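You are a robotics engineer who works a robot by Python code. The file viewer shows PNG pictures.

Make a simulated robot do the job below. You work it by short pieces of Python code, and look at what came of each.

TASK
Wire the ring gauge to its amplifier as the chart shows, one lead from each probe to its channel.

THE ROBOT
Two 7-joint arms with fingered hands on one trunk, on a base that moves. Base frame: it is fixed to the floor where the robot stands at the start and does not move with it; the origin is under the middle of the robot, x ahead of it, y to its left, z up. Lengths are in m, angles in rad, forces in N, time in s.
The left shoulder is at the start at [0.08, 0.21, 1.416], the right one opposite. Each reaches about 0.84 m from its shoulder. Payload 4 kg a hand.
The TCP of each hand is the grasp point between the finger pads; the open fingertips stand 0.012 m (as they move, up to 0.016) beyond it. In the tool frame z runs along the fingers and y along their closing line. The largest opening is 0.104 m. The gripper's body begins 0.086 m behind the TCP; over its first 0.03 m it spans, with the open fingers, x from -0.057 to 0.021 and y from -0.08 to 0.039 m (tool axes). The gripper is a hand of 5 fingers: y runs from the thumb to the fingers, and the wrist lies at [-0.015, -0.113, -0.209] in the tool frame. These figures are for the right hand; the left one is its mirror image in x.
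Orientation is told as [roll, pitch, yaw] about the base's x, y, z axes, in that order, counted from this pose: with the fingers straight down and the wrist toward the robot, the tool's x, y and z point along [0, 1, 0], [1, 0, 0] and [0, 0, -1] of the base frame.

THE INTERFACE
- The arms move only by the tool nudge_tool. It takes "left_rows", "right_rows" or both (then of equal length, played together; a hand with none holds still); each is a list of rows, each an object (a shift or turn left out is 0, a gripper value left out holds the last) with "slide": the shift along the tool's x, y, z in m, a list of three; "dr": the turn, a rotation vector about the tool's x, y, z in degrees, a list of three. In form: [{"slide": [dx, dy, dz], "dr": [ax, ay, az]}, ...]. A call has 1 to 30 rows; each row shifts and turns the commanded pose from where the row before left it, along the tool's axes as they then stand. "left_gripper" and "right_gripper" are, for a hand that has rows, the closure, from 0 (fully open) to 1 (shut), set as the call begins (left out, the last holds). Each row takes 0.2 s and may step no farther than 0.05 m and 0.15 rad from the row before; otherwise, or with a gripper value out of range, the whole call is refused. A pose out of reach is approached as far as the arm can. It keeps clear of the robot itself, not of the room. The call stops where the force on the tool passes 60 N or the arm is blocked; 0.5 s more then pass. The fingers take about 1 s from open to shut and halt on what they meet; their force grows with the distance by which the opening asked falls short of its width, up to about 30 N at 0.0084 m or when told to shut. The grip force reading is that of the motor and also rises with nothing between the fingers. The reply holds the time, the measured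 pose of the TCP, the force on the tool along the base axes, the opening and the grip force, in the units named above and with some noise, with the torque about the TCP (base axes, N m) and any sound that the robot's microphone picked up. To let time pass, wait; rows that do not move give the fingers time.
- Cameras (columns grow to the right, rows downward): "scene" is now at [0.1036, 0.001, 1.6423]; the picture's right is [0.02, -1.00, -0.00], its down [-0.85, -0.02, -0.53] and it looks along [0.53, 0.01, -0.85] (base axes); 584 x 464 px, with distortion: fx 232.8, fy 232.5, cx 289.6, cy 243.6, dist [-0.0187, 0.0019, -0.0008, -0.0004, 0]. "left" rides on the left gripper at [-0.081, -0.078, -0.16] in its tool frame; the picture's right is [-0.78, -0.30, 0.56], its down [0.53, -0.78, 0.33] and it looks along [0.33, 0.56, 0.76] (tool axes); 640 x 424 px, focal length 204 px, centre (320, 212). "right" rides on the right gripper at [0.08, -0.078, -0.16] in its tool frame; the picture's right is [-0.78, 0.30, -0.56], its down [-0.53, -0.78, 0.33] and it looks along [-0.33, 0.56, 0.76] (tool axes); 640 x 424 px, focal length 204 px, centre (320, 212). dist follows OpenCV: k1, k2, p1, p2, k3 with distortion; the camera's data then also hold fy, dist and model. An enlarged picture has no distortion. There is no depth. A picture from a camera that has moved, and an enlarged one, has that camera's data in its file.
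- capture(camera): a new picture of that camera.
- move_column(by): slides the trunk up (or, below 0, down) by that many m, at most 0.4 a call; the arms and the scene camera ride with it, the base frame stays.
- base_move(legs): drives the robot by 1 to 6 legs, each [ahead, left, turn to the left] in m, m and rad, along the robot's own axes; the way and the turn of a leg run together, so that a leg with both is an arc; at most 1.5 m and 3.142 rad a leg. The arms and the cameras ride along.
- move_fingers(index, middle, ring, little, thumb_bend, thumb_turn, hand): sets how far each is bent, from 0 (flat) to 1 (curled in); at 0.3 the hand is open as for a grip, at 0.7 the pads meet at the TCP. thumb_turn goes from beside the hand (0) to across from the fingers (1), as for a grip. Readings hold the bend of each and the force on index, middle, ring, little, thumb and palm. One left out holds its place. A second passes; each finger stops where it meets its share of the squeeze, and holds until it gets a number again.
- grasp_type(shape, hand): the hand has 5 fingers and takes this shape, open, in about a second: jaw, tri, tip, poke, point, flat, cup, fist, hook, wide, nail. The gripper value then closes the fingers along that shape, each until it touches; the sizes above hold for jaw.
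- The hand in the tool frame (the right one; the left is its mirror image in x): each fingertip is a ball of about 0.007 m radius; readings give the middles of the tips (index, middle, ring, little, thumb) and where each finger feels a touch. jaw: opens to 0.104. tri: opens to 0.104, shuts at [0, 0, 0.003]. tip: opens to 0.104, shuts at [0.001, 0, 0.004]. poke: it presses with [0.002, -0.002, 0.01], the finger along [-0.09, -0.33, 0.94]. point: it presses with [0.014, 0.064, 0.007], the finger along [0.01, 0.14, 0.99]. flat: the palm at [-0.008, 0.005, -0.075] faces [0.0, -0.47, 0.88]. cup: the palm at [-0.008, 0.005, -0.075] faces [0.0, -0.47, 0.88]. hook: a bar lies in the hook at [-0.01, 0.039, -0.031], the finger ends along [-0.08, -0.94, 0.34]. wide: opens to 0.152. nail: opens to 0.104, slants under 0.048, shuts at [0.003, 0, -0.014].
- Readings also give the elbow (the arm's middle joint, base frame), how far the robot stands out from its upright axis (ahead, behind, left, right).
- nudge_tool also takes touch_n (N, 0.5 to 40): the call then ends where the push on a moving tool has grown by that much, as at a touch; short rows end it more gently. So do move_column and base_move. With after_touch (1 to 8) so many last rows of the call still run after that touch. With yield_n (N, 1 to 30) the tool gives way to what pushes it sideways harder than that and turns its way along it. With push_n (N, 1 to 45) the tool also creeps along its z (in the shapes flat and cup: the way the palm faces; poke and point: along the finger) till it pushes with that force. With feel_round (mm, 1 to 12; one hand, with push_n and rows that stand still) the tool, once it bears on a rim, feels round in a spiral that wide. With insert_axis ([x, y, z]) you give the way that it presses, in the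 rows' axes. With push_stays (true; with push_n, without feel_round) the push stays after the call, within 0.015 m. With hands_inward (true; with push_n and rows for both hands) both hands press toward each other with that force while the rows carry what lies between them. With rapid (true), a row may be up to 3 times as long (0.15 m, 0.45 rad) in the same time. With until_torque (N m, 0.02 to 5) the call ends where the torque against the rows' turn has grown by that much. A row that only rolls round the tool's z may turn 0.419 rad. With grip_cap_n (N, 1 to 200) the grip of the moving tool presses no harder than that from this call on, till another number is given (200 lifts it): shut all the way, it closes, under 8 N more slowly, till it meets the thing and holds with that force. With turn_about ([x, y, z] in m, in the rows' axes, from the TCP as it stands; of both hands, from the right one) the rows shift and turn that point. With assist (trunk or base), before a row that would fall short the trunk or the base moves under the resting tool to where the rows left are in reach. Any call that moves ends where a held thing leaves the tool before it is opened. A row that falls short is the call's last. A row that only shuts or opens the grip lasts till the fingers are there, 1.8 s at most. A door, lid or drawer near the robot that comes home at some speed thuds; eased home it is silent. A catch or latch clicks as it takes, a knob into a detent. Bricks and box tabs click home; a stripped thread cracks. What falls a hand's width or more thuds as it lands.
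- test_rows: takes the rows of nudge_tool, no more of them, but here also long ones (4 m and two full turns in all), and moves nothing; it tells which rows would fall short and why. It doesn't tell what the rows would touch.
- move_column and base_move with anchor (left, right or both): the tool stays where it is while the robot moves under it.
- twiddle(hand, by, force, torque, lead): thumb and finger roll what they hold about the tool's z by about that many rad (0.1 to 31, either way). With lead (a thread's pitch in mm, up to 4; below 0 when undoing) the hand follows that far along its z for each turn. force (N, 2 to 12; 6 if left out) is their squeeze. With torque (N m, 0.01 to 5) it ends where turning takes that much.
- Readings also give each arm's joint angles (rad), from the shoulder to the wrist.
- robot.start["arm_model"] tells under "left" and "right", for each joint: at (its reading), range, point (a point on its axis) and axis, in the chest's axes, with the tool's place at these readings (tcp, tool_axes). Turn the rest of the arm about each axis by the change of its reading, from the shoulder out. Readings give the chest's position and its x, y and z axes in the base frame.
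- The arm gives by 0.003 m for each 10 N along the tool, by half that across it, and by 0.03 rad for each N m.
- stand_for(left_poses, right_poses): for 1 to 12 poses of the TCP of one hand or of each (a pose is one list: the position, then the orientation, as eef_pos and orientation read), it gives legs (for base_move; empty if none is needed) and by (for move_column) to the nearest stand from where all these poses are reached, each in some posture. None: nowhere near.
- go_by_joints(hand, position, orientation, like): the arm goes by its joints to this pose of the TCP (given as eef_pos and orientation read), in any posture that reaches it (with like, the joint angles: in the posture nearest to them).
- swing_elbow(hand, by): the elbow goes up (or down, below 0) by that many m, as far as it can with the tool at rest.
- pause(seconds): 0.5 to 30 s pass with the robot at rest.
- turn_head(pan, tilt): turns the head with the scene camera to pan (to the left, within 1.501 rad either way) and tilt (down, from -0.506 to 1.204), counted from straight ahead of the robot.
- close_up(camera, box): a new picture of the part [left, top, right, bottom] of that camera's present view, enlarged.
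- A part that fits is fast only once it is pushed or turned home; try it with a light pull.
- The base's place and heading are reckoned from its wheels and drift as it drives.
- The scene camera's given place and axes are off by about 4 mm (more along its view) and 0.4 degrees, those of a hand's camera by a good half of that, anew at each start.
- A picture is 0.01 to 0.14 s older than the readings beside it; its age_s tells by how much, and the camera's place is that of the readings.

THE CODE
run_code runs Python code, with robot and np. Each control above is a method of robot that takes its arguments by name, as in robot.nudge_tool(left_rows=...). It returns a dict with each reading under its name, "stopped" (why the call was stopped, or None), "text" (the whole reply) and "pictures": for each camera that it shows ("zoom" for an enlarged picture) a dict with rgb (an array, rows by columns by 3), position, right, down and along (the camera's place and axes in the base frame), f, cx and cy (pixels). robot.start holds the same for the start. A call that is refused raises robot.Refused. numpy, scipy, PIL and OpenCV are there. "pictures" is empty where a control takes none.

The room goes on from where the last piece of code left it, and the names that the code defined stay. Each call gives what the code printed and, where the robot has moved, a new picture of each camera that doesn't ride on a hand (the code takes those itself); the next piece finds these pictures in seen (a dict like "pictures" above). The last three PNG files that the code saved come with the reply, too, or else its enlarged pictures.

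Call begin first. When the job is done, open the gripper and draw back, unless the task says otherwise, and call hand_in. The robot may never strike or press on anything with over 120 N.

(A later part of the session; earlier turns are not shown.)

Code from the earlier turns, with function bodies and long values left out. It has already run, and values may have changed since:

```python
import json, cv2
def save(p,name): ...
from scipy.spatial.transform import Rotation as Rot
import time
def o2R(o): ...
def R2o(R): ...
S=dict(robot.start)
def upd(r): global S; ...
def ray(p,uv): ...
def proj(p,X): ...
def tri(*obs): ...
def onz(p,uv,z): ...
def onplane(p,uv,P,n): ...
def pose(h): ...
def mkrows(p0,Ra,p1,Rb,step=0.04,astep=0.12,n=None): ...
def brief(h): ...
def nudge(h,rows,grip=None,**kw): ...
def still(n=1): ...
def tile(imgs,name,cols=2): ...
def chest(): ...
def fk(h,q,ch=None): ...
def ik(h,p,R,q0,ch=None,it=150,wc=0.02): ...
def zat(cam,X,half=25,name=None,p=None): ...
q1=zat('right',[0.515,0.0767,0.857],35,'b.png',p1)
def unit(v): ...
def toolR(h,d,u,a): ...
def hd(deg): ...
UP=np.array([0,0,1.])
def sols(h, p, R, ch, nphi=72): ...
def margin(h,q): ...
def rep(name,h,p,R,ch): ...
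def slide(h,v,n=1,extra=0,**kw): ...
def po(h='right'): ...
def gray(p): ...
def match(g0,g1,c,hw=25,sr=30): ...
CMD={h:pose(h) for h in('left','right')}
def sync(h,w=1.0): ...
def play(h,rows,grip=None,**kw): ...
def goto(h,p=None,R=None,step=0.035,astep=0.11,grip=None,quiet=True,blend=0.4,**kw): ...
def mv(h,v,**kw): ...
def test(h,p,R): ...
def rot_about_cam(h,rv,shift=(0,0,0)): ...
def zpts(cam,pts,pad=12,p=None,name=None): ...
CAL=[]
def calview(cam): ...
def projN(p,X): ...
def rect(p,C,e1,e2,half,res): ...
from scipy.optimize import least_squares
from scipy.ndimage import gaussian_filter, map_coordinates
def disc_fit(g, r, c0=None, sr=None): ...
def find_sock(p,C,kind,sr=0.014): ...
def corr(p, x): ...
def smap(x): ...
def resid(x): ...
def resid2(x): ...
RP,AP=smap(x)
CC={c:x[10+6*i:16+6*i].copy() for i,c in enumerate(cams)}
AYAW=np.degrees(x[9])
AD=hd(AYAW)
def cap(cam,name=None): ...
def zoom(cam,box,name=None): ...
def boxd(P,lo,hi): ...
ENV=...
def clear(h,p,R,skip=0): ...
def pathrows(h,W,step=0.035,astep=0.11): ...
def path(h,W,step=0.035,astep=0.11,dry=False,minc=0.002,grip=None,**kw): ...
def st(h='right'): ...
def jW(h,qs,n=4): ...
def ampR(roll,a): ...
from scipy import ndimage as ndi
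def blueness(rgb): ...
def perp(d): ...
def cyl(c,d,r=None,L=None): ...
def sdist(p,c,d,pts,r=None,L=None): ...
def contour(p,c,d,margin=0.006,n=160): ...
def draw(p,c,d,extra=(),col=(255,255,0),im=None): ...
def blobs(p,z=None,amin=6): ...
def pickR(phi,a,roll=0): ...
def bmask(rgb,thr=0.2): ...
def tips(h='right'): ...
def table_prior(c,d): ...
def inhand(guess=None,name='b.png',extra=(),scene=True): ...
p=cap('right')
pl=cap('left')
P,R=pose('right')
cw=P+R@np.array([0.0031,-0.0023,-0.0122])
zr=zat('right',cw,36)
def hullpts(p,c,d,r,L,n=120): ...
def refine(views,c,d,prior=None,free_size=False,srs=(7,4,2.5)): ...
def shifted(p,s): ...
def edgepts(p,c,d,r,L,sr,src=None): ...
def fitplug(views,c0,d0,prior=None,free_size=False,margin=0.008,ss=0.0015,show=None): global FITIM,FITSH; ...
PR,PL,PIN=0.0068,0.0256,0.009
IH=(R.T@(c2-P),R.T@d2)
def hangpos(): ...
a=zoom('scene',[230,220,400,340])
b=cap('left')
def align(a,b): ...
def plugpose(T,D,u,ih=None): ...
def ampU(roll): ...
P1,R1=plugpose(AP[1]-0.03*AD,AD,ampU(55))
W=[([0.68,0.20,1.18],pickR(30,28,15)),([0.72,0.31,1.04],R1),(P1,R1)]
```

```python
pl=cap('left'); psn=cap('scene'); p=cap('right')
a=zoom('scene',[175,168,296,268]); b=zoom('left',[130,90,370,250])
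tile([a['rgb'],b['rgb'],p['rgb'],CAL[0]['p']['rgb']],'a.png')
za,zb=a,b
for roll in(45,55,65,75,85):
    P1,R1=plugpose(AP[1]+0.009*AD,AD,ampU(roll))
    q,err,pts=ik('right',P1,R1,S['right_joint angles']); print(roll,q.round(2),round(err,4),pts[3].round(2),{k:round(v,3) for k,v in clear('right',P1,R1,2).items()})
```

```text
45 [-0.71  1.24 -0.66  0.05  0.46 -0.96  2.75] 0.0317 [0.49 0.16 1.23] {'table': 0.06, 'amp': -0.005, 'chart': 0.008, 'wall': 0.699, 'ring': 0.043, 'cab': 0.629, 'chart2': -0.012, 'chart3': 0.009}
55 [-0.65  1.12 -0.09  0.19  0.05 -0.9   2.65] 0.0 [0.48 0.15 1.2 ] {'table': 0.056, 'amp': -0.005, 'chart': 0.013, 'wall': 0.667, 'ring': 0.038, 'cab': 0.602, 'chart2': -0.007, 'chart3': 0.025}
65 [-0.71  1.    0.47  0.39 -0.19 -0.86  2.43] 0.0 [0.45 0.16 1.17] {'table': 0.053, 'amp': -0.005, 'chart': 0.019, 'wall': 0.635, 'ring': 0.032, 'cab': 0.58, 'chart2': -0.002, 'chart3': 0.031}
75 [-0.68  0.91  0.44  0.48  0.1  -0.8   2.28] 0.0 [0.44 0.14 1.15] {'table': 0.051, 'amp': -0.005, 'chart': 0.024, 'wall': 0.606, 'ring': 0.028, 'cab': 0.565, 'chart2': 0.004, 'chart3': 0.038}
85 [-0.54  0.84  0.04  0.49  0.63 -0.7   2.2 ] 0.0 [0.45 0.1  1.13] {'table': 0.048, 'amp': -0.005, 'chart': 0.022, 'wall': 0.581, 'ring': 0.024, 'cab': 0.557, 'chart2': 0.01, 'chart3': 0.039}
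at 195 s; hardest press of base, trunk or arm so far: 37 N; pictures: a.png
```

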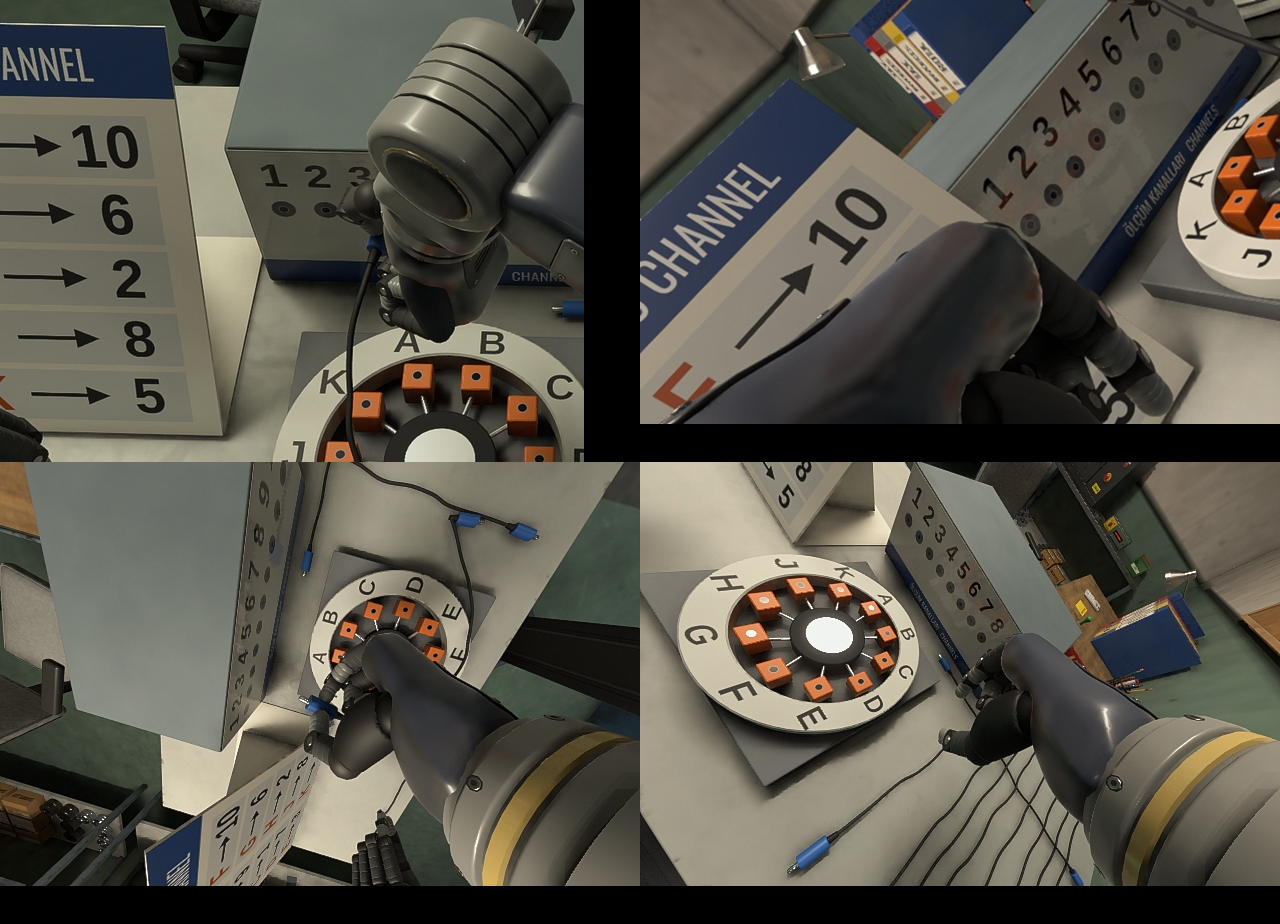

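```python
print(tri((za,(163,26)),(zb,(153,80))),tri((za,(222,435)),(zb,(556,365))))
ENV['chart']=([0.67,0.44,0.85],[0.87,0.88,0.95]); ENV['chart2']=([0.71,0.437,0.95],[0.87,0.88,1.03]); ENV['chart3']=([0.75,0.433,1.03],[0.87,0.88,1.13])
P1,R1=plugpose(AP[1]-0.025*AD,AD,ampU(70))
path('right',[(P1+[0,-0.03,0.03],R1),(P1,R1)],step=0.015,astep=0.07); st()
def look(T,half=50,name='a.png',cams=('right','left')):
    P,R=pose('right'); cw=P+R@IH[0]; ims=[];V=[]
    for cam in cams:
        p=cap(cam); z=zat(cam,(cw+T)/2,half if cam=='right' else 39,None,p); ims+=[p['rgb'],draw(z,cw,R@IH[1],[T])]; V.append(z)
    tile(ims,name); return V
V=look(AP[1])
```

```text
(array([0.8243, 0.4399, 1.1154]), array([0.0007, 0.0007])) (array([0.6722, 0.4424, 0.8591]), array([0.0003, 0.0003]))
right p=[0.7753 0.4147 0.9398] o=[ 0.332  1.217 -1.731] F=[0.2, 0.9, -0.1] M=[0.03, -0.03, 0.05] gap=0.0077 gf=6.0 ff=[6.7, 0.0, 0.0, 0.0, 6.6, 0.0] t=198.3 
   q [-0.405, 0.853, -0.675, 0.686, 0.585, -0.838, 2.784] elbow [0.4678, 0.0624, 1.1392]
at 198 s; hardest press of base, trunk or arm so far: 37 N; pictures: scene, a.png
```

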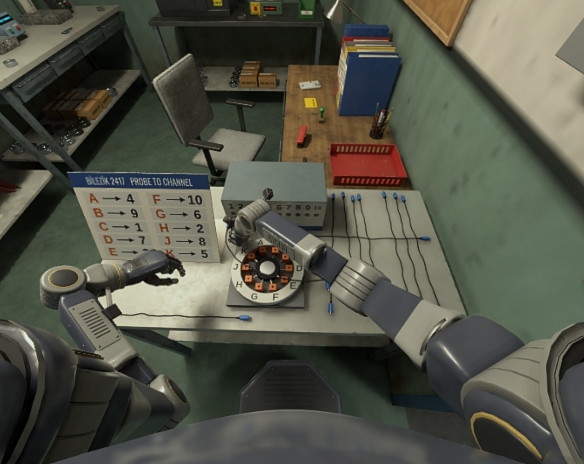

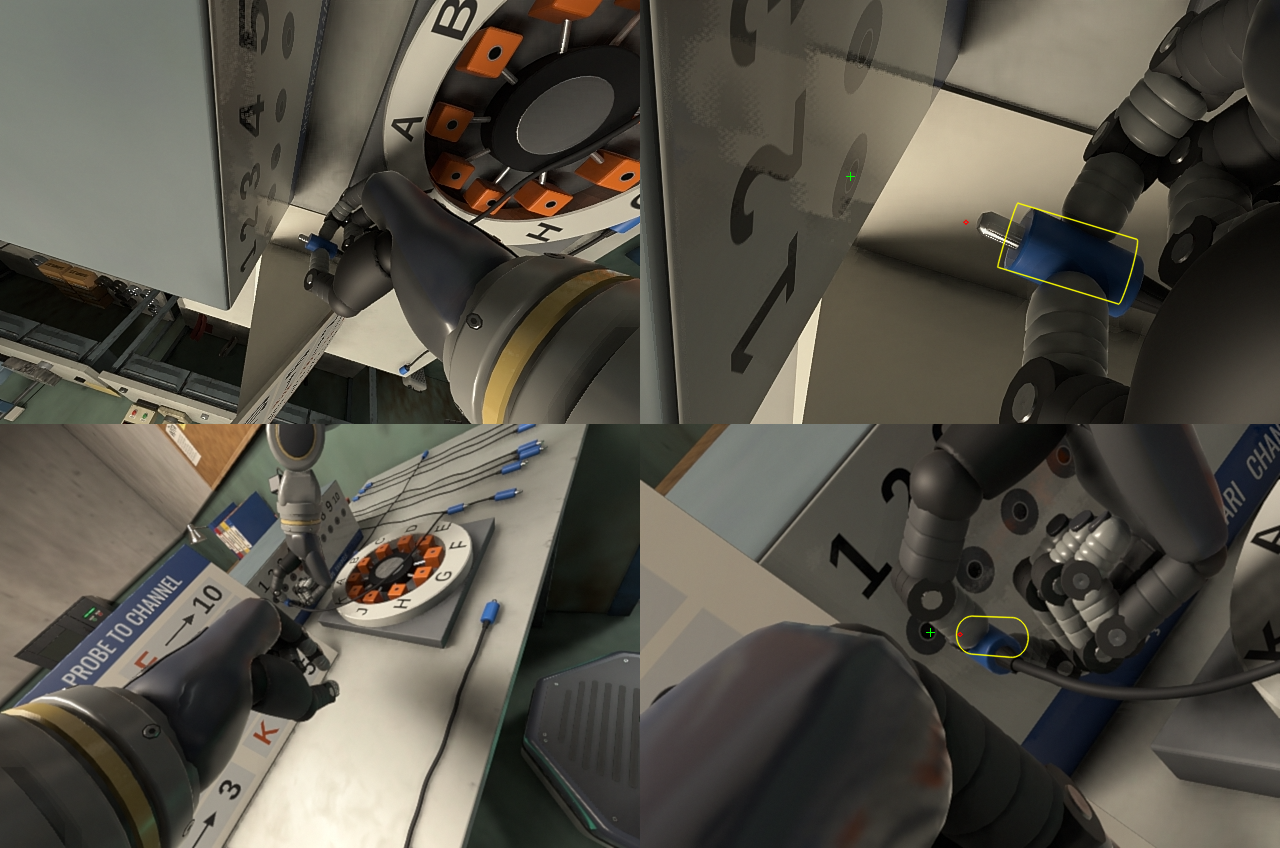

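```python
r=play('right',still(4),grip=1.0,grip_cap_n=16); st(); print(tips(),r.get('right_touch'))
def inhand(cams=('right','left'),guess=None,name='b.png',T=None,ss=0.0015):
    global IH,VW
    P,R=pose('right'); guess=guess or IH
    cw,dw=P+R@guess[0],R@guess[1]; VW=[]
    for cam in cams:
        p=cap(cam); ctr=cw+0.004*dw if T is None else (cw+T)/2
        VW.append(zat(cam,ctr,39 if cam=='scene' else (36 if T is None else 40),None,p))
    ti,tt=tips(); mid=P+R@((ti+tt)/2)
    def pri(c,d):
        e=c-mid; return np.r_[(e-d*(e@d))/0.0025,(d@R[:,1])/0.2]
    c1,d1,q=fitplug(VW,cw,dw,pri,ss=ss)
    ct,dt=R.T@(c1-P),R.T@d1; IH=(ct,dt)
    print('in tool',(ct*1000).round(1),'a=%.1f yaw=%.1f'%(np.degrees(np.arctan2(dt[2],dt[0])),np.degrees(np.arcsin(dt[1]))),q,'shift',(FITSH[1:]*1000).round(1).tolist(),'mid',((ti+tt)*500).round(1))
    if name: tile(FITIM,name,3)
    return c1,d1
c1,d1=inhand(('right','left','scene')); print(c1,d1)
```

```text
right p=[0.7741 0.4147 0.9399] o=[ 0.33   1.217 -1.731] F=[-0.1, -0.4, 0.3] M=[-0.02, 0.02, 0.03] gap=0.0077 gf=7.1 ff=[6.8, 0.0, 0.1, 0.0, 6.5, 0.0] t=199.9 
   q [-0.403, 0.852, -0.675, 0.689, 0.583, -0.84, 2.782] elbow [0.47, 0.0621, 1.1376]
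(array([ 0.0028,  0.0099, -0.0139]), array([ 0.0018, -0.0128, -0.0155])) [[0.0028, 0.0048, -0.012], None, None, None, [0.0024, -0.0087, -0.0141]]
in tool [  1.9  -1.3 -11.9] a=22.3 yaw=2.4 [45, 31, 31] shift [[1.5, -1.7], [0.2, 0.4]] mid [  2.3  -1.4 -14.7]
[0.7704 0.4044 0.9452] [ 0.991  -0.1193 -0.06  ]
at 200 s; hardest press of base, trunk or arm so far: 37 N; pictures: scene, b.png
```

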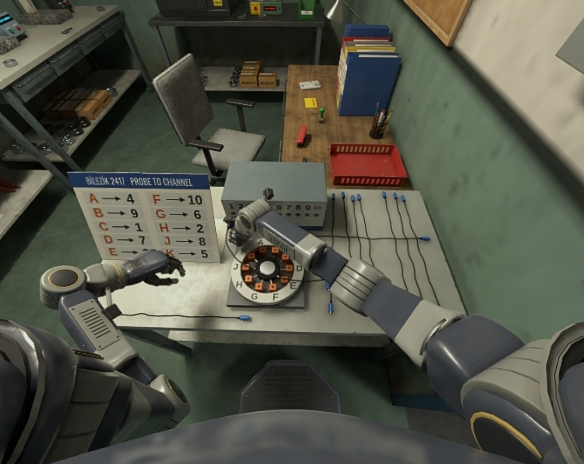

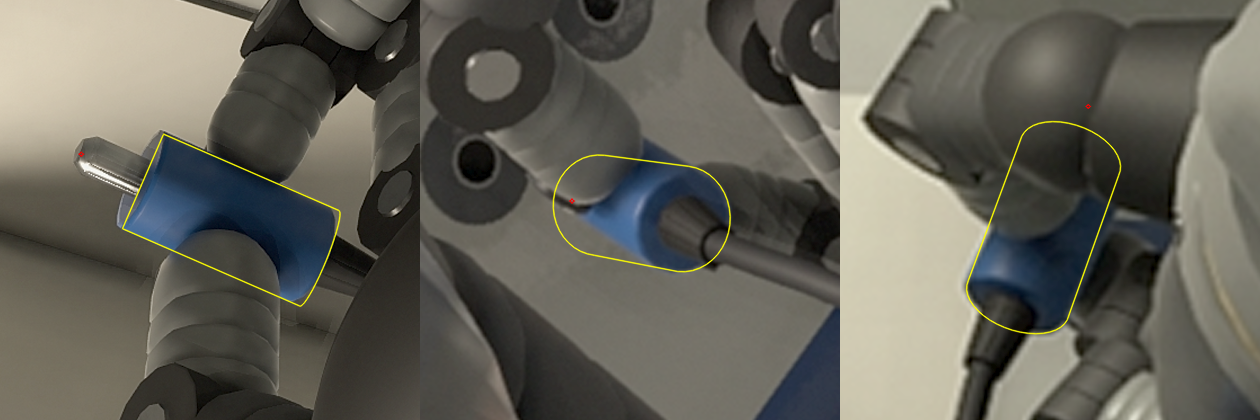

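```python
def dtool(a,yaw=0): a,yaw=np.radians([a,yaw]); return np.array([np.cos(a)*np.cos(yaw),np.sin(yaw),np.sin(a)*np.cos(yaw)])
def ay(dt): return np.degrees([np.arctan2(dt[2],dt[0]),np.arcsin(dt[1])]).round(1)
P,R=pose('right')
best=None
for a in(-15,-5,5,15):
    c1,d1,q=fitplug(VW,P+R@IH[0],R@dtool(a)); print(a,(R.T@(c1-P)*1000).round(1),ay(R.T@d1),q,(FITSH[1:]*1000).round(1).tolist())
    if best is None or sum(q)>best[0]: best=(sum(q),c1,d1,list(FITIM))
tile(best[3],'a.png',3)
```

```text
-15 [  1.7  -1.  -11.4] [22.2  2.3] [46, 31, 31] [[1.5, -1.0], [-0.2, 0.6]]
-5 [  1.7  -1.  -11.4] [22.2  2.3] [46, 31, 31] [[1.5, -1.0], [-0.2, 0.6]]
5 [  1.7  -1.  -11.4] [22.2  2.3] [46, 31, 31] [[1.5, -1.0], [-0.2, 0.6]]
15 [  1.7  -1.  -11.4] [22.2  2.3] [46, 31, 31] [[1.5, -1.0], [-0.2, 0.6]]
at 200 s; hardest press of base, trunk or arm so far: 37 N; pictures: a.png
```

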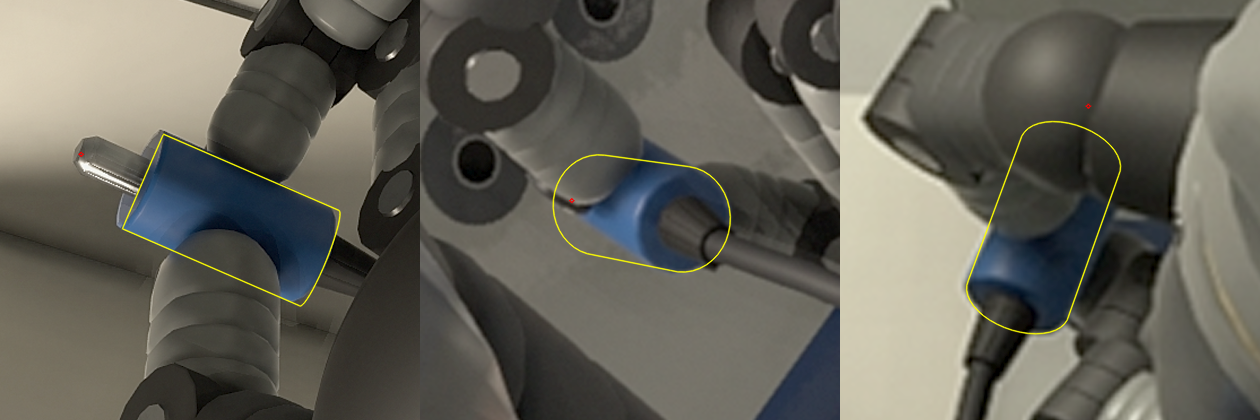

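```python
def prep(p):
    if '_G' in p: return
    f=(p['rgb'].astype(np.float32)/255)**0.6*255; f=cv2.bilateralFilter(f,5,12,2)
    p['_G']={}
    br=f[...,2]-f[...,0]; lum=f.mean(2)
    for s in(3.0,1.5,0.8):
        B=gaussian_filter(br,s); L_=gaussian_filter(lum,s); k=s*2.5
        by,bx=np.gradient(B); ly,lx=np.gradient(L_)
        p['_G'][s]=np.dstack([bx*k,by*k,lx*k,ly*k,B]).astype(np.float32)
def model_edges(o,c,d):
    # c,d: (N,3). returns points (N,M,3), outward normals (N,M,3), weights (N,M), kind (M)
    v=o-c; vd=(v*d).sum(1,keepdims=True); e1=v-d*vd; rho=np.linalg.norm(e1,axis=1,keepdims=True); e1=e1/rho; e2=np.cross(d,e1)
    Ps=[];Ns=[];Ws=[];K=[]; one=np.ones((len(c),1))
    def add(ax,c1,c2,nax,n1,n2,w,k):
        ax,c1,c2,nax,n1,n2=[np.broadcast_to(np.atleast_2d(t),(len(c),len(k))) for t in(ax,c1,c2,nax,n1,n2)]
        Ps.append(c[:,None]+ax[...,None]*d[:,None]+c1[...,None]*e1[:,None]+c2[...,None]*e2[:,None])
        Ns.append(nax[...,None]*d[:,None]+n1[...,None]*e1[:,None]+n2[...,None]*e2[:,None]); Ws.append(np.broadcast_to(w,(len(c),len(k)))); K.extend(k)
    sn=rho/np.linalg.norm(v,axis=1,keepdims=True)
    t=np.linspace(-PL/2+0.001,PL/2-0.001,16)
    for s in(1,-1): add(t,PR*PR/rho,s*PR,0,0,s,sn,[0]*16)
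    th=np.linspace(-1.35,1.35,11)
    for e in(1,-1):
        facing=(e*vd>PL/2)*1.0; sg=1-2*facing   # silhouette half is the far half if the face is seen
        add(e*PL/2,sg*PR*np.cos(th),PR*np.sin(th),e*(1-facing)*one*0+e*1e-0*np.abs(np.cos(th))*sn,sg*np.cos(th)*np.abs(vd)/np.linalg.norm(v,axis=1,keepdims=True),np.sin(th),one,[0]*11)
        add(e*PL/2,PR*np.cos(th),PR*np.sin(th),-e*np.cos(th)*sn,np.cos(th)*np.abs(vd)/np.linalg.norm(v,axis=1,keepdims=True),np.sin(th),facing*0.6,[1]*11)
    tn=np.abs(vd)/rho
    t=PL/2+np.linspace(0.001,PIN-0.0017,7); vis=((vd>0)|((t-PL/2)>PR*tn))*sn
    for s in(1,-1): add(t,0,s*PINR,0,0,s,vis*0.9,[1]*7)
    th=np.linspace(-0.9,0.9,5); sg=np.where(vd>PL/2+PIN,-1,1); vis=((vd>0)|(PIN>PR*tn))*sn
    add(PL/2+PIN,sg*0.0014*np.cos(th),0.0014*np.sin(th),1,0,0,vis*0.9,[1]*5)
    t=np.linspace(0.001,0.0095,6); vis=((vd<0)|(t>PR*tn))*sn
    for s in(1,-1): add(-PL/2-t,0,s*(SR0+(SR1-SR0)*t/0.0105),-0.1,0,s,vis*0.7,[1]*6)
    return np.concatenate(Ps,1),np.concatenate(Ns,1),np.concatenate(Ws,1),np.array(K)
PINR,SR0,SR1=0.0024,0.0040,0.0026
def escore(p,c,d,sh,s):
    X,N,W,K=model_edges(p['position'],c,d)
    X=X-(sh[:,:1]*p['right']+sh[:,1:]*p['down'])[:,None]
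    uv=projN(p,X); n=projN(p,X+N*1e-4)-uv; n/=np.linalg.norm(n,axis=-1,keepdims=True)+1e-9
    G=cv2.remap(p['_G'][s][...,:4].copy() if '_G4%g'%s not in p else p['_G4%g'%s],uv[...,0].astype(np.float32),uv[...,1].astype(np.float32),cv2.INTER_LINEAR)
    gb=-(G[...,0]*n[...,0]+G[...,1]*n[...,1]); gbt=np.abs(G[...,0]*n[...,1]-G[...,1]*n[...,0])
    gl=np.abs(G[...,2]*n[...,0]+G[...,3]*n[...,1]); glt=np.abs(G[...,2]*n[...,1]-G[...,3]*n[...,0])
    sat=lambda x,k:np.maximum(x,0)/(np.maximum(x,0)+k)
    sb=sat(gb-gbt,18); sl=sat(gl-1.5*glt,14); sba=sat(np.abs(gb)-gbt,18)
    sc=np.where(K==0,sb+0.35*sl*(gb>-4),np.maximum(sl,sba))
    out=(sc*W).sum(1)
    # blue pixels that the barrel does not cover
    if len(p['_B']):
        r=p['_B'][None]; o=p['position']+(sh[:,:1]*p['right']+sh[:,1:]*p['down']); w=(c-o)[:,None]; dd=d[:,None]
        rd=(r*dd).sum(-1); wd=(w*dd).sum(-1); rw=(r*w).sum(-1); den=np.maximum(1-rd**2,1e-4)
        ta=(rw-rd*wd)/den; sa=ta*rd-wd; dist=np.linalg.norm(r*ta[...,None]-w-dd*sa[...,None],axis=-1)
        ext=np.sqrt(np.maximum(PR**2-dist**2,0))*np.abs(rd)/np.sqrt(den)
        e=np.hypot(np.maximum(dist-PR,0),np.maximum(np.abs(sa)-PL/2-ext,0)*np.sqrt(den))
        out-=40*np.minimum(np.maximum(e-0.0003,0)/0.002,1).mean(1)
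    return out
rng=np.random.default_rng(0)
def fit2(views,c0,d0,prior=None,sp=0.003,sa=15,ss=0.0015,N=500,show=True,T=None):
    global FITIM,FITSH,FITSC
    c0=np.array(c0,float); d0=unit(d0); a,b=perp(d0); nv=len(views)
    for p in views:
        prep(p)
        for s in p['_G']: p['_G4%g'%s]=p['_G'][s][...,:4].copy()
        m=ndi.binary_erosion(bmask(p['rgb'],0.24),iterations=1); yy,xx=np.nonzero(m); u=projN(p,c0); sc=p['f']/((c0-p['position'])@p['along'])
        lab,n=ndi.label(m); ids=lab[yy,xx]; dd=np.hypot(xx-u[0],yy-u[1])/sc
        near=np.unique(ids[dd<0.011+sp]); k=np.isin(ids,near)&(dd<0.018+sp); xx,yy=xx[k],yy[k]
        k=rng.permutation(len(xx))[:120]; r=((xx[k]-p['cx'])/p['f'])[:,None]*p['right']+((yy[k]-p['cy'])/p['f'])[:,None]*p['down']+p['along']
        p['_B']=r/np.linalg.norm(r,axis=1,keepdims=True)
    def un(X):
        d=d0+X[:,3:4]*a+X[:,4:5]*b; return c0+X[:,:3],d/np.linalg.norm(d,axis=1,keepdims=True),np.c_[np.zeros((len(X),2)),X[:,5:]].reshape(len(X),nv,2)
    def F(X,s):
        c,d,sh=un(X); t=sum(escore(p,c,d,sh[:,i],s) for i,p in enumerate(views))-0.7*((X[:,5:]/ss)**2).sum(1)
        if prior: t=t-0.7*(prior(c,d)**2).sum(1)
        return t
    res=[]
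    for rep_ in range(3):
        mu=np.zeros(3+2*nv); sd=np.r_[[sp]*3,[np.radians(sa)]*2,[ss]*(2*nv-2)]; C=np.diag(sd**2); mu[3:5]=rng.normal(size=2)*sd[3]*0.5*(rep_>0)
        for s in[3.0]*7+[1.5]*5+[0.8]*7:
            X=rng.multivariate_normal(mu,C,N); f=F(X,s); i=np.argsort(-f)[:N//10]; w=np.log(len(i)+0.5)-np.log(np.arange(1,len(i)+1)); w/=w.sum()
            D=X[i]-mu; C=0.75*(D.T*w)@D+0.25*C+np.diag((sd*0.008)**2); mu=w@X[i]
        res.append((F(mu[None],0.8)[0],mu))
    res.sort(key=lambda t:-t[0]); FITSC=[(round(float(f),1),round(float(np.degrees(np.linalg.norm(m[3:5]-res[0][1][3:5]))),1)) for f,m in res]
    c,d,sh=un(res[0][1][None]); c,d,FITSH=c[0],d[0],sh[0]; FITIM=[]
    for p,s in zip(views,FITSH):
        v=shifted(p,s); sc=v['f']/((c-v['position'])@v['along']); ctr=c+0.002*d if T is None else c*0.6+0.4*T; u=projN(v,ctr); k=420/((0.056 if T is None else 0.07)*sc)
        M=np.array([[k,0,210-k*u[0]],[0,k,210-k*u[1]]]); im=cv2.warpAffine(v['rgb'],M,(420,420),flags=cv2.INTER_CUBIC); im=(255*(im/255.)**0.7).astype(np.uint8)
        X,_,W,K=model_edges(v['position'],c[None],d[None]); uv=projN(v,X[0])*k+M[:,2]
        for q,w,kk in zip(uv,W[0],K):
            if w>0: cv2.circle(im,tuple((q*16).round().astype(int).tolist()),20,(255,255,0) if kk==0 else (255,0,80),-1,cv2.LINE_AA,4)
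        if T is not None: cv2.drawMarker(im,tuple((projN(p,T)*k+M[:,2]).round().astype(int).tolist()),(0,255,0),cv2.MARKER_CROSS,9,1)
        FITIM.append(im)
    return c,d
t=time.time(); c1,d1=fit2(VW,P+R@IH[0],R@dtool(15)); print(time.time()-t,(R.T@(c1-P)*1000).round(1),ay(R.T@d1),FITSC,(FITSH[1:]*1000).round(1).tolist()); ims=list(FITIM)
c2,d2=fit2(VW[:1],P+R@IH[0],R@dtool(15)); print((R.T@(c2-P)*1000).round(1),ay(R.T@d2),FITSC); ims+=FITIM
c3,d3=fit2([q1],[0.5175,0.074,0.857],hd(175)); print(c3,d3,FITSC); ims+=FITIM
tile(ims,'a.png',3)
```

```text
8.077272176742554 [  3.   -1.3 -12.2] [11.  -2.1] [(82.5, 0.0), (82.5, 0.0), (82.4, 0.0)] [[0.7, -0.3], [0.0, -0.5]]
[  3.2  -1.6 -12.6] [10.1 -2.5] [(38.0, 0.0), (37.9, 0.1), (37.9, 0.0)]
[0.517  0.0743 0.8619] [-0.992   0.1037 -0.0727] [(42.6, 0.0), (42.5, 0.0), (41.5, 0.2)]
at 200 s; hardest press of base, trunk or arm so far: 37 N; pictures: a.png
```

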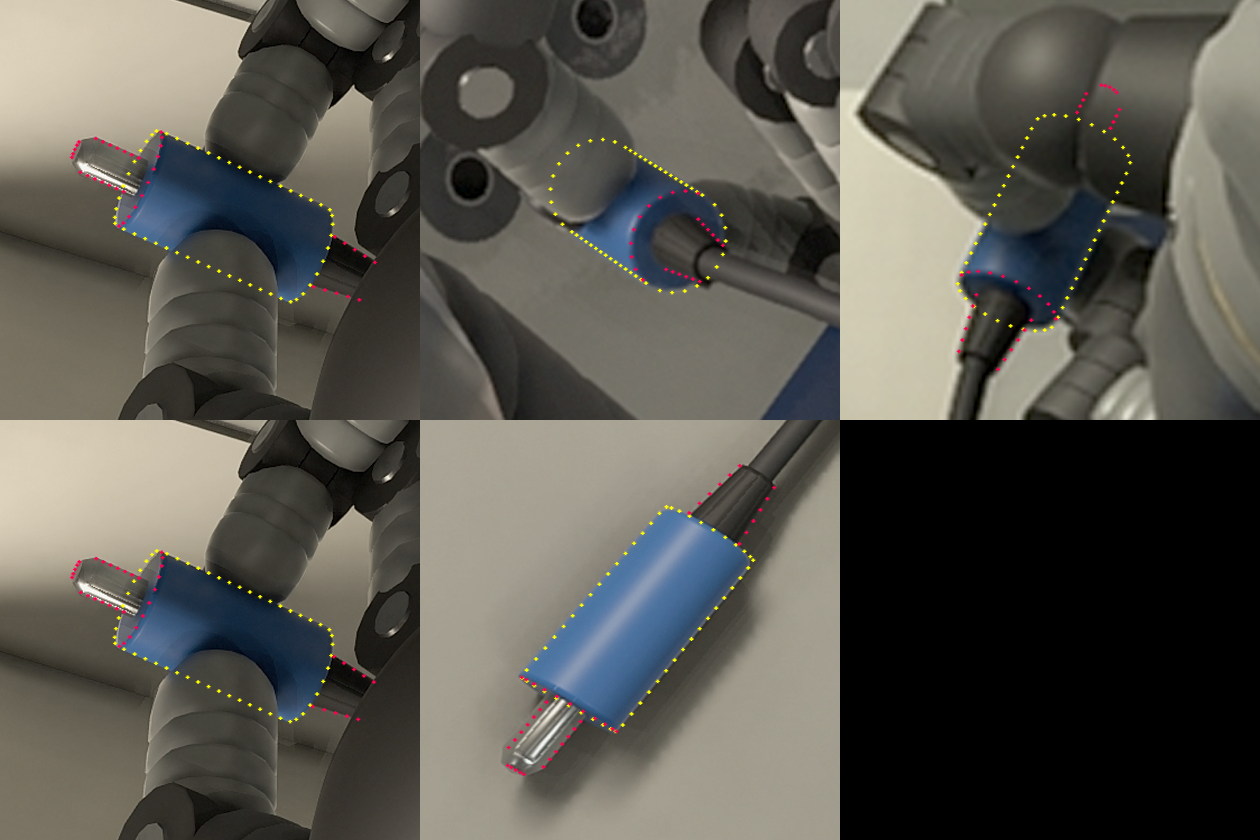

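```python
PINR,SR0,SR1=0.0026,0.0037,0.0024
IH=(R.T@(c1-P),R.T@d1)
def inhand(cams=('right',),name='b.png',T=None,sa=12,sp=0.002,quiet=False,ctr=None):
    global IH,VW,PW
    P,R=pose('right'); cw,dw=P+R@IH[0],R@IH[1]; VW=[]
    for cam in cams:
        p=PC[cam] if cam!='right' and cam in PC else rcam()
        m=cw+0.004*dw if T is None else (cw+T)/2
        VW.append(zat(cam,m,39 if cam=='scene' else (36 if T is None else 40),None,p))
    ti,tt=tips(); mid=P+R@((ti+tt)/2)
    def pri(c,d):
        e=c-mid; return np.c_[(e-d*(e*d).sum(1,keepdims=True))/0.0025,(d@R[:,1])/0.2]
    c1,d1=fit2(VW,cw,dw,pri,sp=sp,sa=sa,T=T,N=400)
    IH=(R.T@(c1-P),R.T@d1); PW=(c1,d1)
    if not quiet: print('in tool',(IH[0]*1000).round(1),'a,yaw',ay(IH[1]),FITSC,'shift',(FITSH[1:]*1000).round(1).tolist(),'mid',((ti+tt)*500).round(1))
    if name: tile(FITIM,name,3)
    return c1,d1
_pr=cap('right'); _P,_R=pose('right')
RCT={k:_R.T@(_pr[k]-(_P if k=='position' else 0)) for k in('position','right','down','along')}
def rcam():
    P,R=pose('right'); p={k:R@v+(P if k=='position' else 0) for k,v in RCT.items()}; p.update(f=_pr['f'],cx=320,cy=212,rgb=_pr['rgb']); return p
PC={'left':cap('left'),'scene':cap('scene')}
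def off(T,D):
    c,d=PW; t=c+d*(PL/2+PIN); e=t-T
    print('tip-socket mm: along %.1f lateral'%(e@D*1000),((e-D*(e@D))*1000).round(1),'tilt',np.degrees(d-D*(d@D)).round(1)); return e
P1,R1=plugpose(AP[1]-0.025*AD,AD,ampU(70)); P2,R2=plugpose(AP[1]-0.005*AD,AD,ampU(70))
print({k:round(v,3) for k,v in clear('right',P2+0.014*AD,R2,2).items()})
path('right',[(P1,R1),(P2,R2)],step=0.01,astep=0.05,minc=-0.01); st()
inhand(('right','left','scene'),T=AP[1]); off(AP[1],AD);
```

```text
{'table': 0.053, 'amp': -0.006, 'chart': 0.03, 'wall': 0.596, 'ring': 0.04, 'cab': 0.547, 'chart2': 0.015, 'chart3': 0.043}
right p=[0.7951 0.4095 0.9403] o=[ 0.096  1.215 -1.696] F=[0.4, 0.3, -0.1] M=[-0.01, -0.01, 0.01] gap=0.0077 gf=6.9 ff=[6.8, 0.0, 0.1, 0.0, 6.5, 0.1] t=202.1 
   q [-0.443, 1.047, -0.539, 0.293, 0.944, -0.901, 2.154] elbow [0.499, 0.0842, 1.1821]
in tool [ -0.   -2.4 -12.3] a,yaw [10.6 -3. ] [(65.7, 0.0), (65.7, 0.0), (65.6, 0.0)] shift [[0.9, -0.8], [0.1, -0.3]] mid [  2.3  -1.4 -14.7]
tip-socket mm: along -6.0 lateral [-0.  -0.4  1.8] tilt [-0.  -0.1  1. ]
at 202 s; hardest press of base, trunk or arm so far: 37 N; pictures: scene, b.png
```

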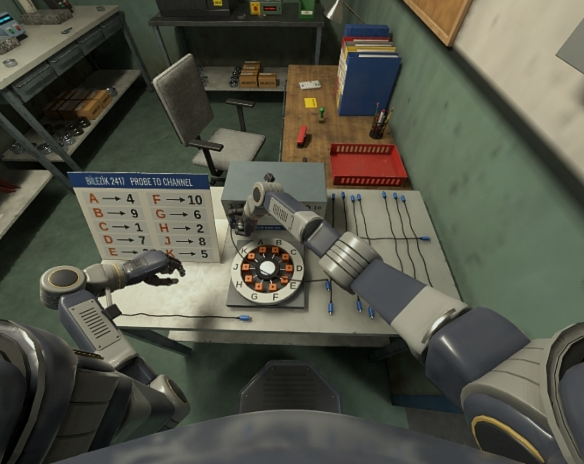

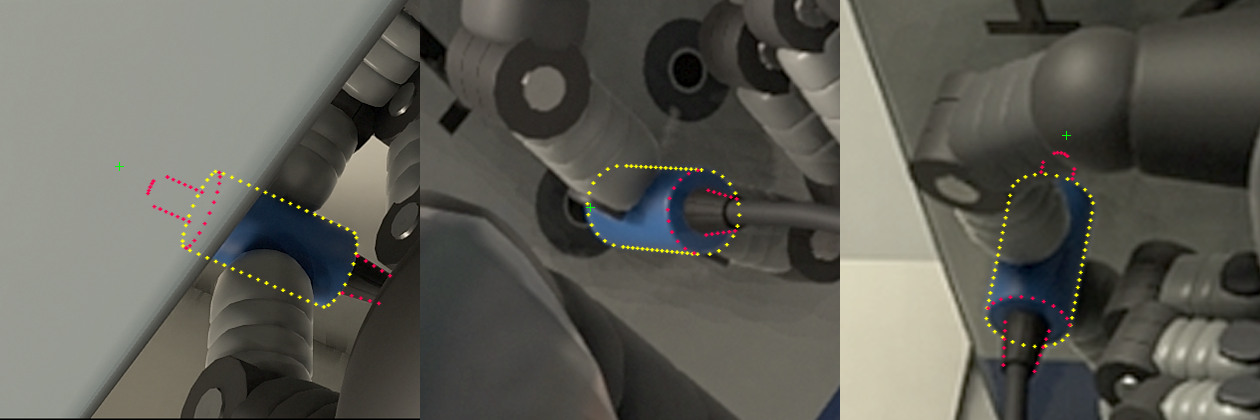

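```python
def camR(p): return np.array([p['right'],p['down'],p['along']]).T
L=[(v['pose'][1].T@(v['p']['position']-v['pose'][0]),v['pose'][1].T@camR(v['p'])) for v in CAL if v['cam']=='right']
print(np.array([l[0] for l in L])*1000)
Rm=Rot.from_matrix([l[1] for l in L]).mean(); print((Rm.inv()*Rot.from_matrix([l[1] for l in L])).as_rotvec()*1000)
_m=dict(position=np.mean([l[0] for l in L],0)); _m['right'],_m['down'],_m['along']=Rm.as_matrix().T
_m=corr(_m,CC['right']); RCT={k:_m[k] for k in('position','right','down','along')}
def toolof(p):
    R=camR(p)@camR(RCT).T; return p['position']-R@RCT['position'],R
def reloc(cam,p,kinds=('ring','amp'),verbose=True,extra=()):
    obs=[]; H,W=p['rgb'].shape[:2]
    for kind in kinds:
        M=RP if kind=='ring' else AP; nrm=UP if kind=='ring' else -AD
        ks=[k for k in M if k not in USED and (M[k]-p['position'])@p['along']>0.03 and unit(p['position']-M[k])@nrm>0.17 and 5<proj(p,M[k])[0]<W-5 and 5<proj(p,M[k])[1]<H-5]
        if not ks: continue
        z=zpts(cam,[M[k] for k in ks],pad=16,p=p)
        for k in ks:
            uv,sc,rf,_=find_sock(z,M[k],kind,0.006 if kind=='amp' else 0.007)
            if sc>0.72 and abs(rf-(0.0038 if kind=='ring' else 0.0089))<0.0006: obs.append((z,M[k],uv,k))
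    pri=np.r_[[0.001]*3,[0.003]*3]
    def res(x): return np.r_[np.concatenate([(projN(corr(z,x),X)-uv)/0.4 for z,X,uv,k in obs]+[np.zeros(0)]),x/pri]
    s=least_squares(res,np.zeros(6),loss='soft_l1',f_scale=2,x_scale=0.001)
    if verbose: print(cam,'reloc',[o[3] for o in obs],(s.x*1000).round(1),'maxres %.1f'%(np.abs(s.fun[:-6]).max()*0.4 if obs else 0))
    return s.x,len(obs)
USED=set()
def inhand(cams=('right',),name='b.png',T=None,sa=12,sp=0.002,quiet=False,rl=False,ss=0.001):
    global IH,VW,PW,TW
    P,R=pose('right'); cw,dw=P+R@IH[0],R@IH[1]; VW=[]
    for cam in cams:
        p=PC[cam] if cam!='right' else rcam()
        m=cw+0.004*dw if T is None else (cw+T)/2
        z=zat(cam,m,39 if cam=='scene' else (36 if T is None else 40),None,p)
        if rl: z=corr(z,reloc(cam,p,verbose=not quiet)[0])
        VW.append(z)
    if cams[0]=='right': P,R=toolof(VW[0]); cw,dw=P+R@IH[0],R@IH[1]
    TW=(P,R)
    ti,tt=tips(); mid=P+R@((ti+tt)/2)
    def pri(c,d):
        e=c-mid; return np.c_[(e-d*(e*d).sum(1,keepdims=True))/0.0025,(d@R[:,1])/0.2]
    c1,d1=fit2(VW,cw,dw,pri,sp=sp,sa=sa,T=T,N=400,ss=ss)
    IH=(R.T@(c1-P),R.T@d1); PW=(c1,d1)
    if not quiet: print('in tool',(IH[0]*1000).round(1),'a,yaw',ay(IH[1]),FITSC,'shift',(FITSH[1:]*1000).round(1).tolist(),'mid',((ti+tt)*500).round(1),'tool-reading',((P-pose('right')[0])*1000).round(1))
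    if name: tile(FITIM,name,3)
    return c1,d1
t=time.time(); inhand(('right','left','scene'),T=AP[1],rl=True); off(AP[1],AD); print(time.time()-t)
```

```text
[[  81.0646  -79.0769 -159.3355]
 [  80.8286  -76.8213 -161.2974]
 [  81.8039  -77.1127 -160.2049]
 [  79.8982  -77.8053 -159.7003]
 [  79.7163  -78.5875 -162.4632]]
[[ 0.6816  1.7155 -1.5033]
 [-1.1368  0.8013  1.4011]
 [ 0.2335 -1.7704  0.1732]
 [-0.1082  0.5387 -0.012 ]
 [ 0.33   -1.285  -0.059 ]]
right reloc ['A', 'B', 'C', 'F', 'G', 'H', 'K'] [-0.5 -0.4 -0.4 -0.8  0.6  1. ] maxres 0.1
left reloc ['A', 'B', 'C', 'D', 'F', 'G', 'H', 'J', 2, 6, 7, 8, 9, 10] [ 0.6  0.3  0.5 -0.1  1.3  0.5] maxres 0.2
scene reloc ['A', 'B', 'C', 'D', 'F', 'G', 'H', 'J', 'K'] [ 0.1 -0.1 -0.1  0.2 -0.1 -0.6] maxres 0.1
in tool [  2.7  -1.6 -12.6] a,yaw [10.2 -4. ] [(66.5, 0.0), (66.5, 0.0), (66.5, 0.0)] shift [[-0.1, -0.4], [-0.1, 0.0]] mid [  2.3  -1.4 -14.7] tool-reading [-2.4  1.6  0.1]
tip-socket mm: along -5.8 lateral [0.  0.1 1.7] tilt [-0.  -0.1  2.1]
14.740234851837158
at 202 s; hardest press of base, trunk or arm so far: 37 N; pictures: b.png
```

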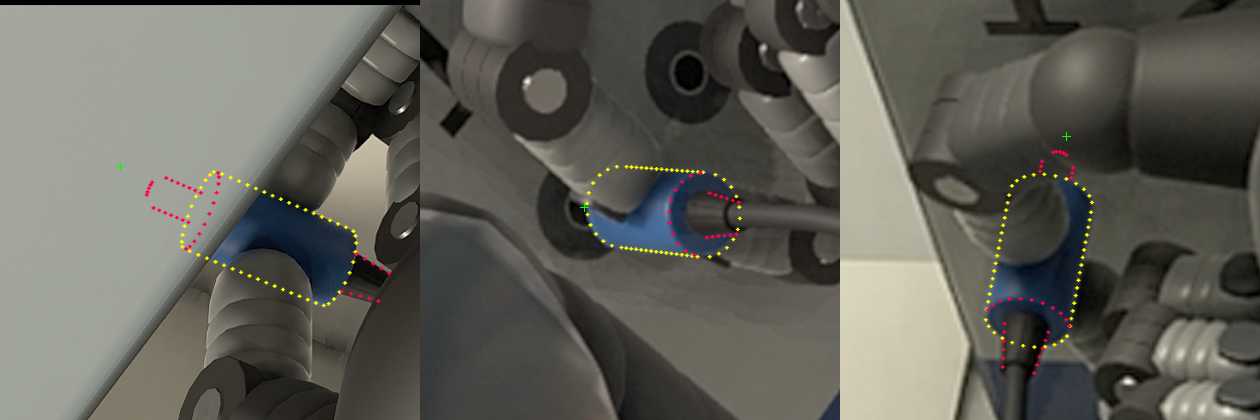

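```python
mv('right',[0,0,-0.0017]); play('right',still(1))
r=mv('right',AD*0.016,step=0.001,touch_n=4); st(); print({k:v for k,v in r.items() if 'sound' in k or 'touch' in k}); print(r['text'][-400:] if 'sound' in r['text'] else '')
inhand(('right','left','scene'),T=AP[1],rl=True); off(AP[1],AD);
```

```text
STOPPED: stopped in row 12 (right hand): the force on the tool changed by as much as was asked; the commanded pose now lies on the row's line, as far along as the tool got
right p=[0.8027 0.411  0.9375] o=[ 0.094  1.214 -1.701] F=[-2.9, 1.1, -0.3] M=[0.03, -0.01, -0.03] gap=0.0066 gf=16.2 ff=[13.2, 0.0, 0.0, 0.0, 13.8, 0.0] t=205.9 
   q [-0.482, 1.117, -0.501, 0.133, 0.986, -0.862, 2.059] elbow [0.5054, 0.1026, 1.1988]
{'right_touch': [[0.0051, 0.005, -0.012], None, None, None, [0.0051, -0.0079, -0.0117]]}

right reloc ['A', 'B', 'C', 'G', 'H', 'K'] [ 0.6  0.5 -0.8 -2.9  1.5 -0.3] maxres 0.1
left reloc ['A', 'B', 'C', 'D', 'E', 'F', 'G', 'H', 'J', 'K', 6, 7, 8, 9, 10] [ 0.7  0.1  0.6 -0.1  1.1  0.8] maxres 0.1
scene reloc ['A', 'B', 'C', 'D', 'E', 'F', 'G', 'H', 'J', 'K', 5] [ 0.1 -0.2  0.   0.1 -0.1 -0.6] maxres 0.1
in tool [  3.2  -1.5 -12.7] a,yaw [ 8.2 -9.2] [(53.2, 0.0), (53.1, 0.3), (52.9, 0.8)] shift [[0.1, -0.1], [-0.1, -0.3]] mid [  3.9  -1.5 -14.4] tool-reading [-1.7  0.3 -0.4]
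tip-socket mm: along 2.6 lateral [0.  0.2 0.4] tilt [-0.  -0.2  7.6]
at 206 s; hardest press of base, trunk or arm so far: 37 N; pictures: scene, b.png
```

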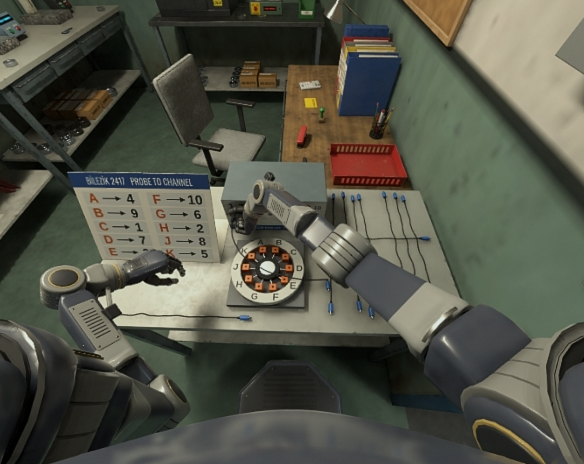

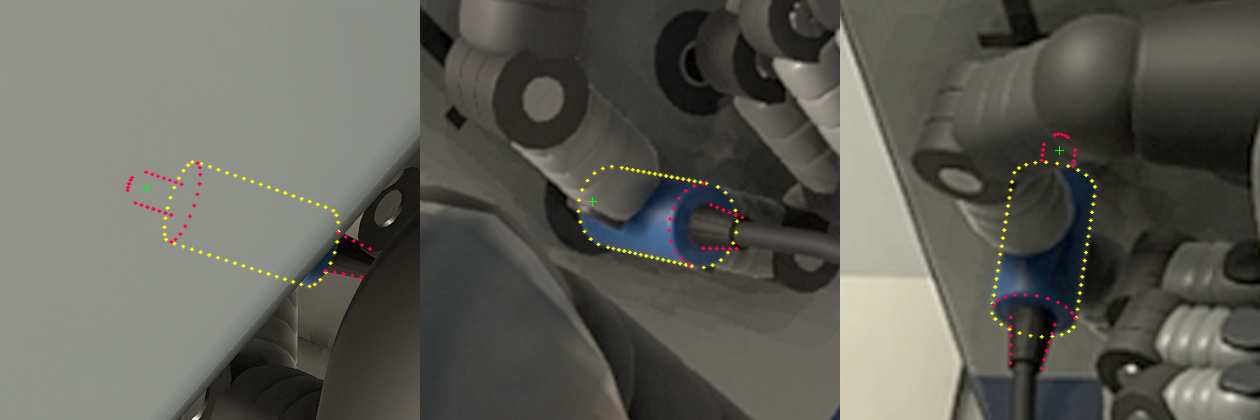

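```python
print(test('right',CMD['right'][0]+AD*0.01+[0,0,0.002],CMD['right'][1]))
mv('right',[0,0,0.0022]); play('right',still(1)); st()
for i in range(4):
    r=mv('right',AD*0.002,step=0.001,touch_n=8); print(po(),S['right_contact_force'],S['right_finger forces'],(np.array(tips())*1000).round(1).tolist(),[ (k,v) for k,v in r.items() if 'sound' in k or 'heard' in k])
    if np.array(S['right_contact_force'])@AD<-10: break
print(r['text'][-500:])
inhand(('left','scene'),T=AP[1],rl=True); off(AP[1],AD);
```

```text
right hand would fall short: row 1 (row 1: joint 4 at its end (1 is at the shoulder); short by 0.006 m and 0.0 rad; the last pose is in reach with the trunk moved by -0.05 m; with assist the robot looks for a place from which the rows are in reach)
right p=[0.8023 0.4118 0.9368] o=[ 0.084  1.212 -1.708] F=[-3.9, 0.2, -2.7] M=[0.03, 0.01, -0.07] gap=0.0065 gf=15.7 ff=[14.9, 0.1, 0.0, 0.0, 13.1, 0.0] t=206.7 
   q [-0.482, 1.117, -0.501, 0.136, 0.983, -0.867, 2.066] elbow [0.5054, 0.1026, 1.1988]
[  803.7   410.2   940.7    94.   1215.  -1700. ] [-6.0, 0.3, 1.0] [16.2, 0.0, 0.1, 0.0, 16.5, 0.1] [[3.2, 9.4, -12.8], [3.6, -11.7, -15.1]] []
[  804.1   410.3   940.7    94.   1215.  -1700. ] [-5.7, 0.0, 0.4] [16.1, 0.0, 0.1, 0.0, 16.1, 0.0] [[3.2, 9.4, -12.8], [3.6, -11.7, -15.1]] []
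[  806.5   410.3   939.8    92.   1215.  -1702. ] [-9.1, 0.4, 1.3] [16.0, 0.1, 0.0, 0.1, 16.7, 0.1] [[3.2, 9.4, -12.8], [2.1, -12.5, -14.8]] []
[  805.5   409.9   941.3    87.   1212.  -1705. ] [-9.7, 0.4, -0.9] [16.0, 0.0, 0.0, 0.0, 16.0, 0.0] [[3.2, 9.4, -12.8], [2.1, -12.5, -14.8]] []
ow 2 (row 2: joint 4 at its end (1 is at the shoulder); short by 0.003 m and 0.0 rad)
right joints allow a turn about the tool's z of: [0.0, -1.222]
trunk travel left (down, up): [-0.722, 0.118]
robot x, y, heading: [0.1832, 0.2011, -0.0]
stands out: [0.628, 0.27, 0.512, 0.296]
chest position: [0.1889, 0.2009, 1.3461]
chest axes: [[1.0, -0.0022, -0.0008], [0.0022, 1.0, -0.0014], [0.0008, 0.0014, 1.0]]
head pan, tilt: [0.002, 0.998]
hardest press of base, trunk or arm so far: 37 N
stops so far: 1
left reloc ['A', 'B', 'C', 'D', 'E', 'F', 'G', 'H', 'J', 6, 7, 8, 9, 10] [ 0.9  1.1  1.3 -1.1 -1.6  1. ] maxres 0.2
scene reloc ['A', 'B', 'C', 'D', 'E', 'F', 'G', 'H', 'J', 'K', 5] [ 0.1 -0.1 -0.   0.  -0.1 -0.6] maxres 0.1
in tool [  0.4  -0.4 -12.7] a,yaw [13.2 -3.6] [(45.4, 0.0), (45.4, 0.0), (45.3, 0.0)] shift [[0.0, 0.2]] mid [  2.6  -1.6 -13.8] tool-reading [0. 0. 0.]
tip-socket mm: along 4.7 lateral [0.  0.2 0.9] tilt [0.1 2.5 0.5]
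at 209 s; hardest press of base, trunk or arm so far: 37 N; pictures: scene, b.png
```

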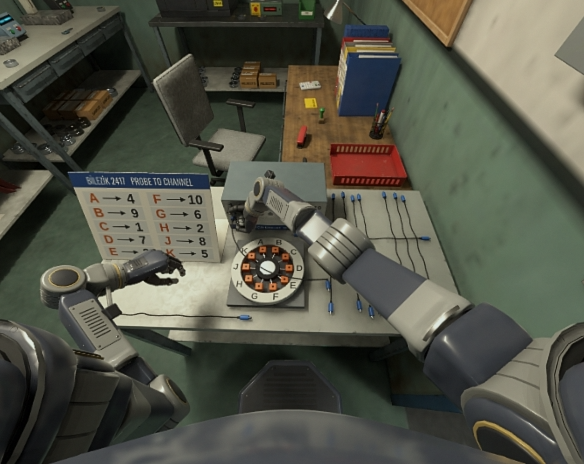

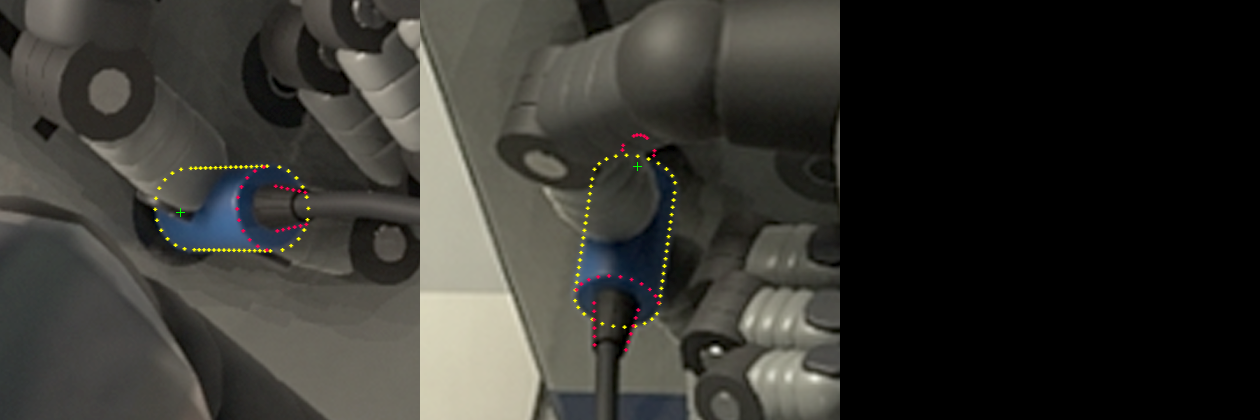

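```python
r=mv('right',-AD*0.005,step=0.001); print(po(),S['right_contact_force'])
r=upd(robot.move_column(by=-0.06,anchor='both')); print(r['stopped']); st(); st('left'); sync('right'); sync('left')
PC={'left':cap('left'),'scene':cap('scene')}
inhand(('left','scene'),T=AP[1],rl=True); off(AP[1],AD);
```

```text
[  805.1   408.3   941.6    91.   1214.  -1705. ] [-2.2, 1.6, -2.3]
None
right p=[0.804  0.4093 0.9426] o=[ 0.093  1.224 -1.702] F=[-0.5, -0.4, -1.9] M=[0.03, -0.02, -0.02] gap=0.0075 gf=6.8 ff=[7.5, 0.1, 0.0, 0.1, 6.0, 0.0] t=212.8 
   q [-0.379, 1.075, -0.569, 0.473, 0.904, -1.049, 2.279] elbow [0.5098, 0.0738, 1.1289]
left p=[0.5666 0.5146 0.9729] o=[-0.084 -0.279 -0.735] F=[0.3, -0.1, -0.4] M=[-0.01, -0.01, 0.0] gap=0.0115 gf=0.1 ff=[0.0, 0.0, 0.0, 0.0, 0.0, 0.0] t=212.8 
   q [1.422, 0.272, -0.621, 1.808, 1.147, -1.824, -1.093] elbow [0.2655, 0.4746, 0.995]
left reloc ['A', 'B', 'C', 'D', 'E', 'F', 'G', 'H', 'J', 'K', 6, 7, 8, 9, 10] [ 0.  -0.   0.5  0.5  1.3  0.4] maxres 0.1
scene reloc ['A', 'B', 'C', 'D', 'E', 'F', 'G', 'H', 'J', 'K', 5] [ 0.1 -0.   0.1  0.2 -0.2 -0.5] maxres 0.1
in tool [  1.8  -1.2 -11.5] a,yaw [13.3 -1. ] [(43.8, 0.0), (43.8, 0.2), (43.8, 0.0)] shift [[0.1, 0.1]] mid [  3.8  -1.4 -13.4] tool-reading [0. 0. 0.]
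tip-socket mm: along 4.7 lateral [0.  0.2 1.6] tilt [ 0.   1.6 -1.8]
at 213 s; hardest press of base, trunk or arm so far: 37 N; pictures: scene, b.png
```

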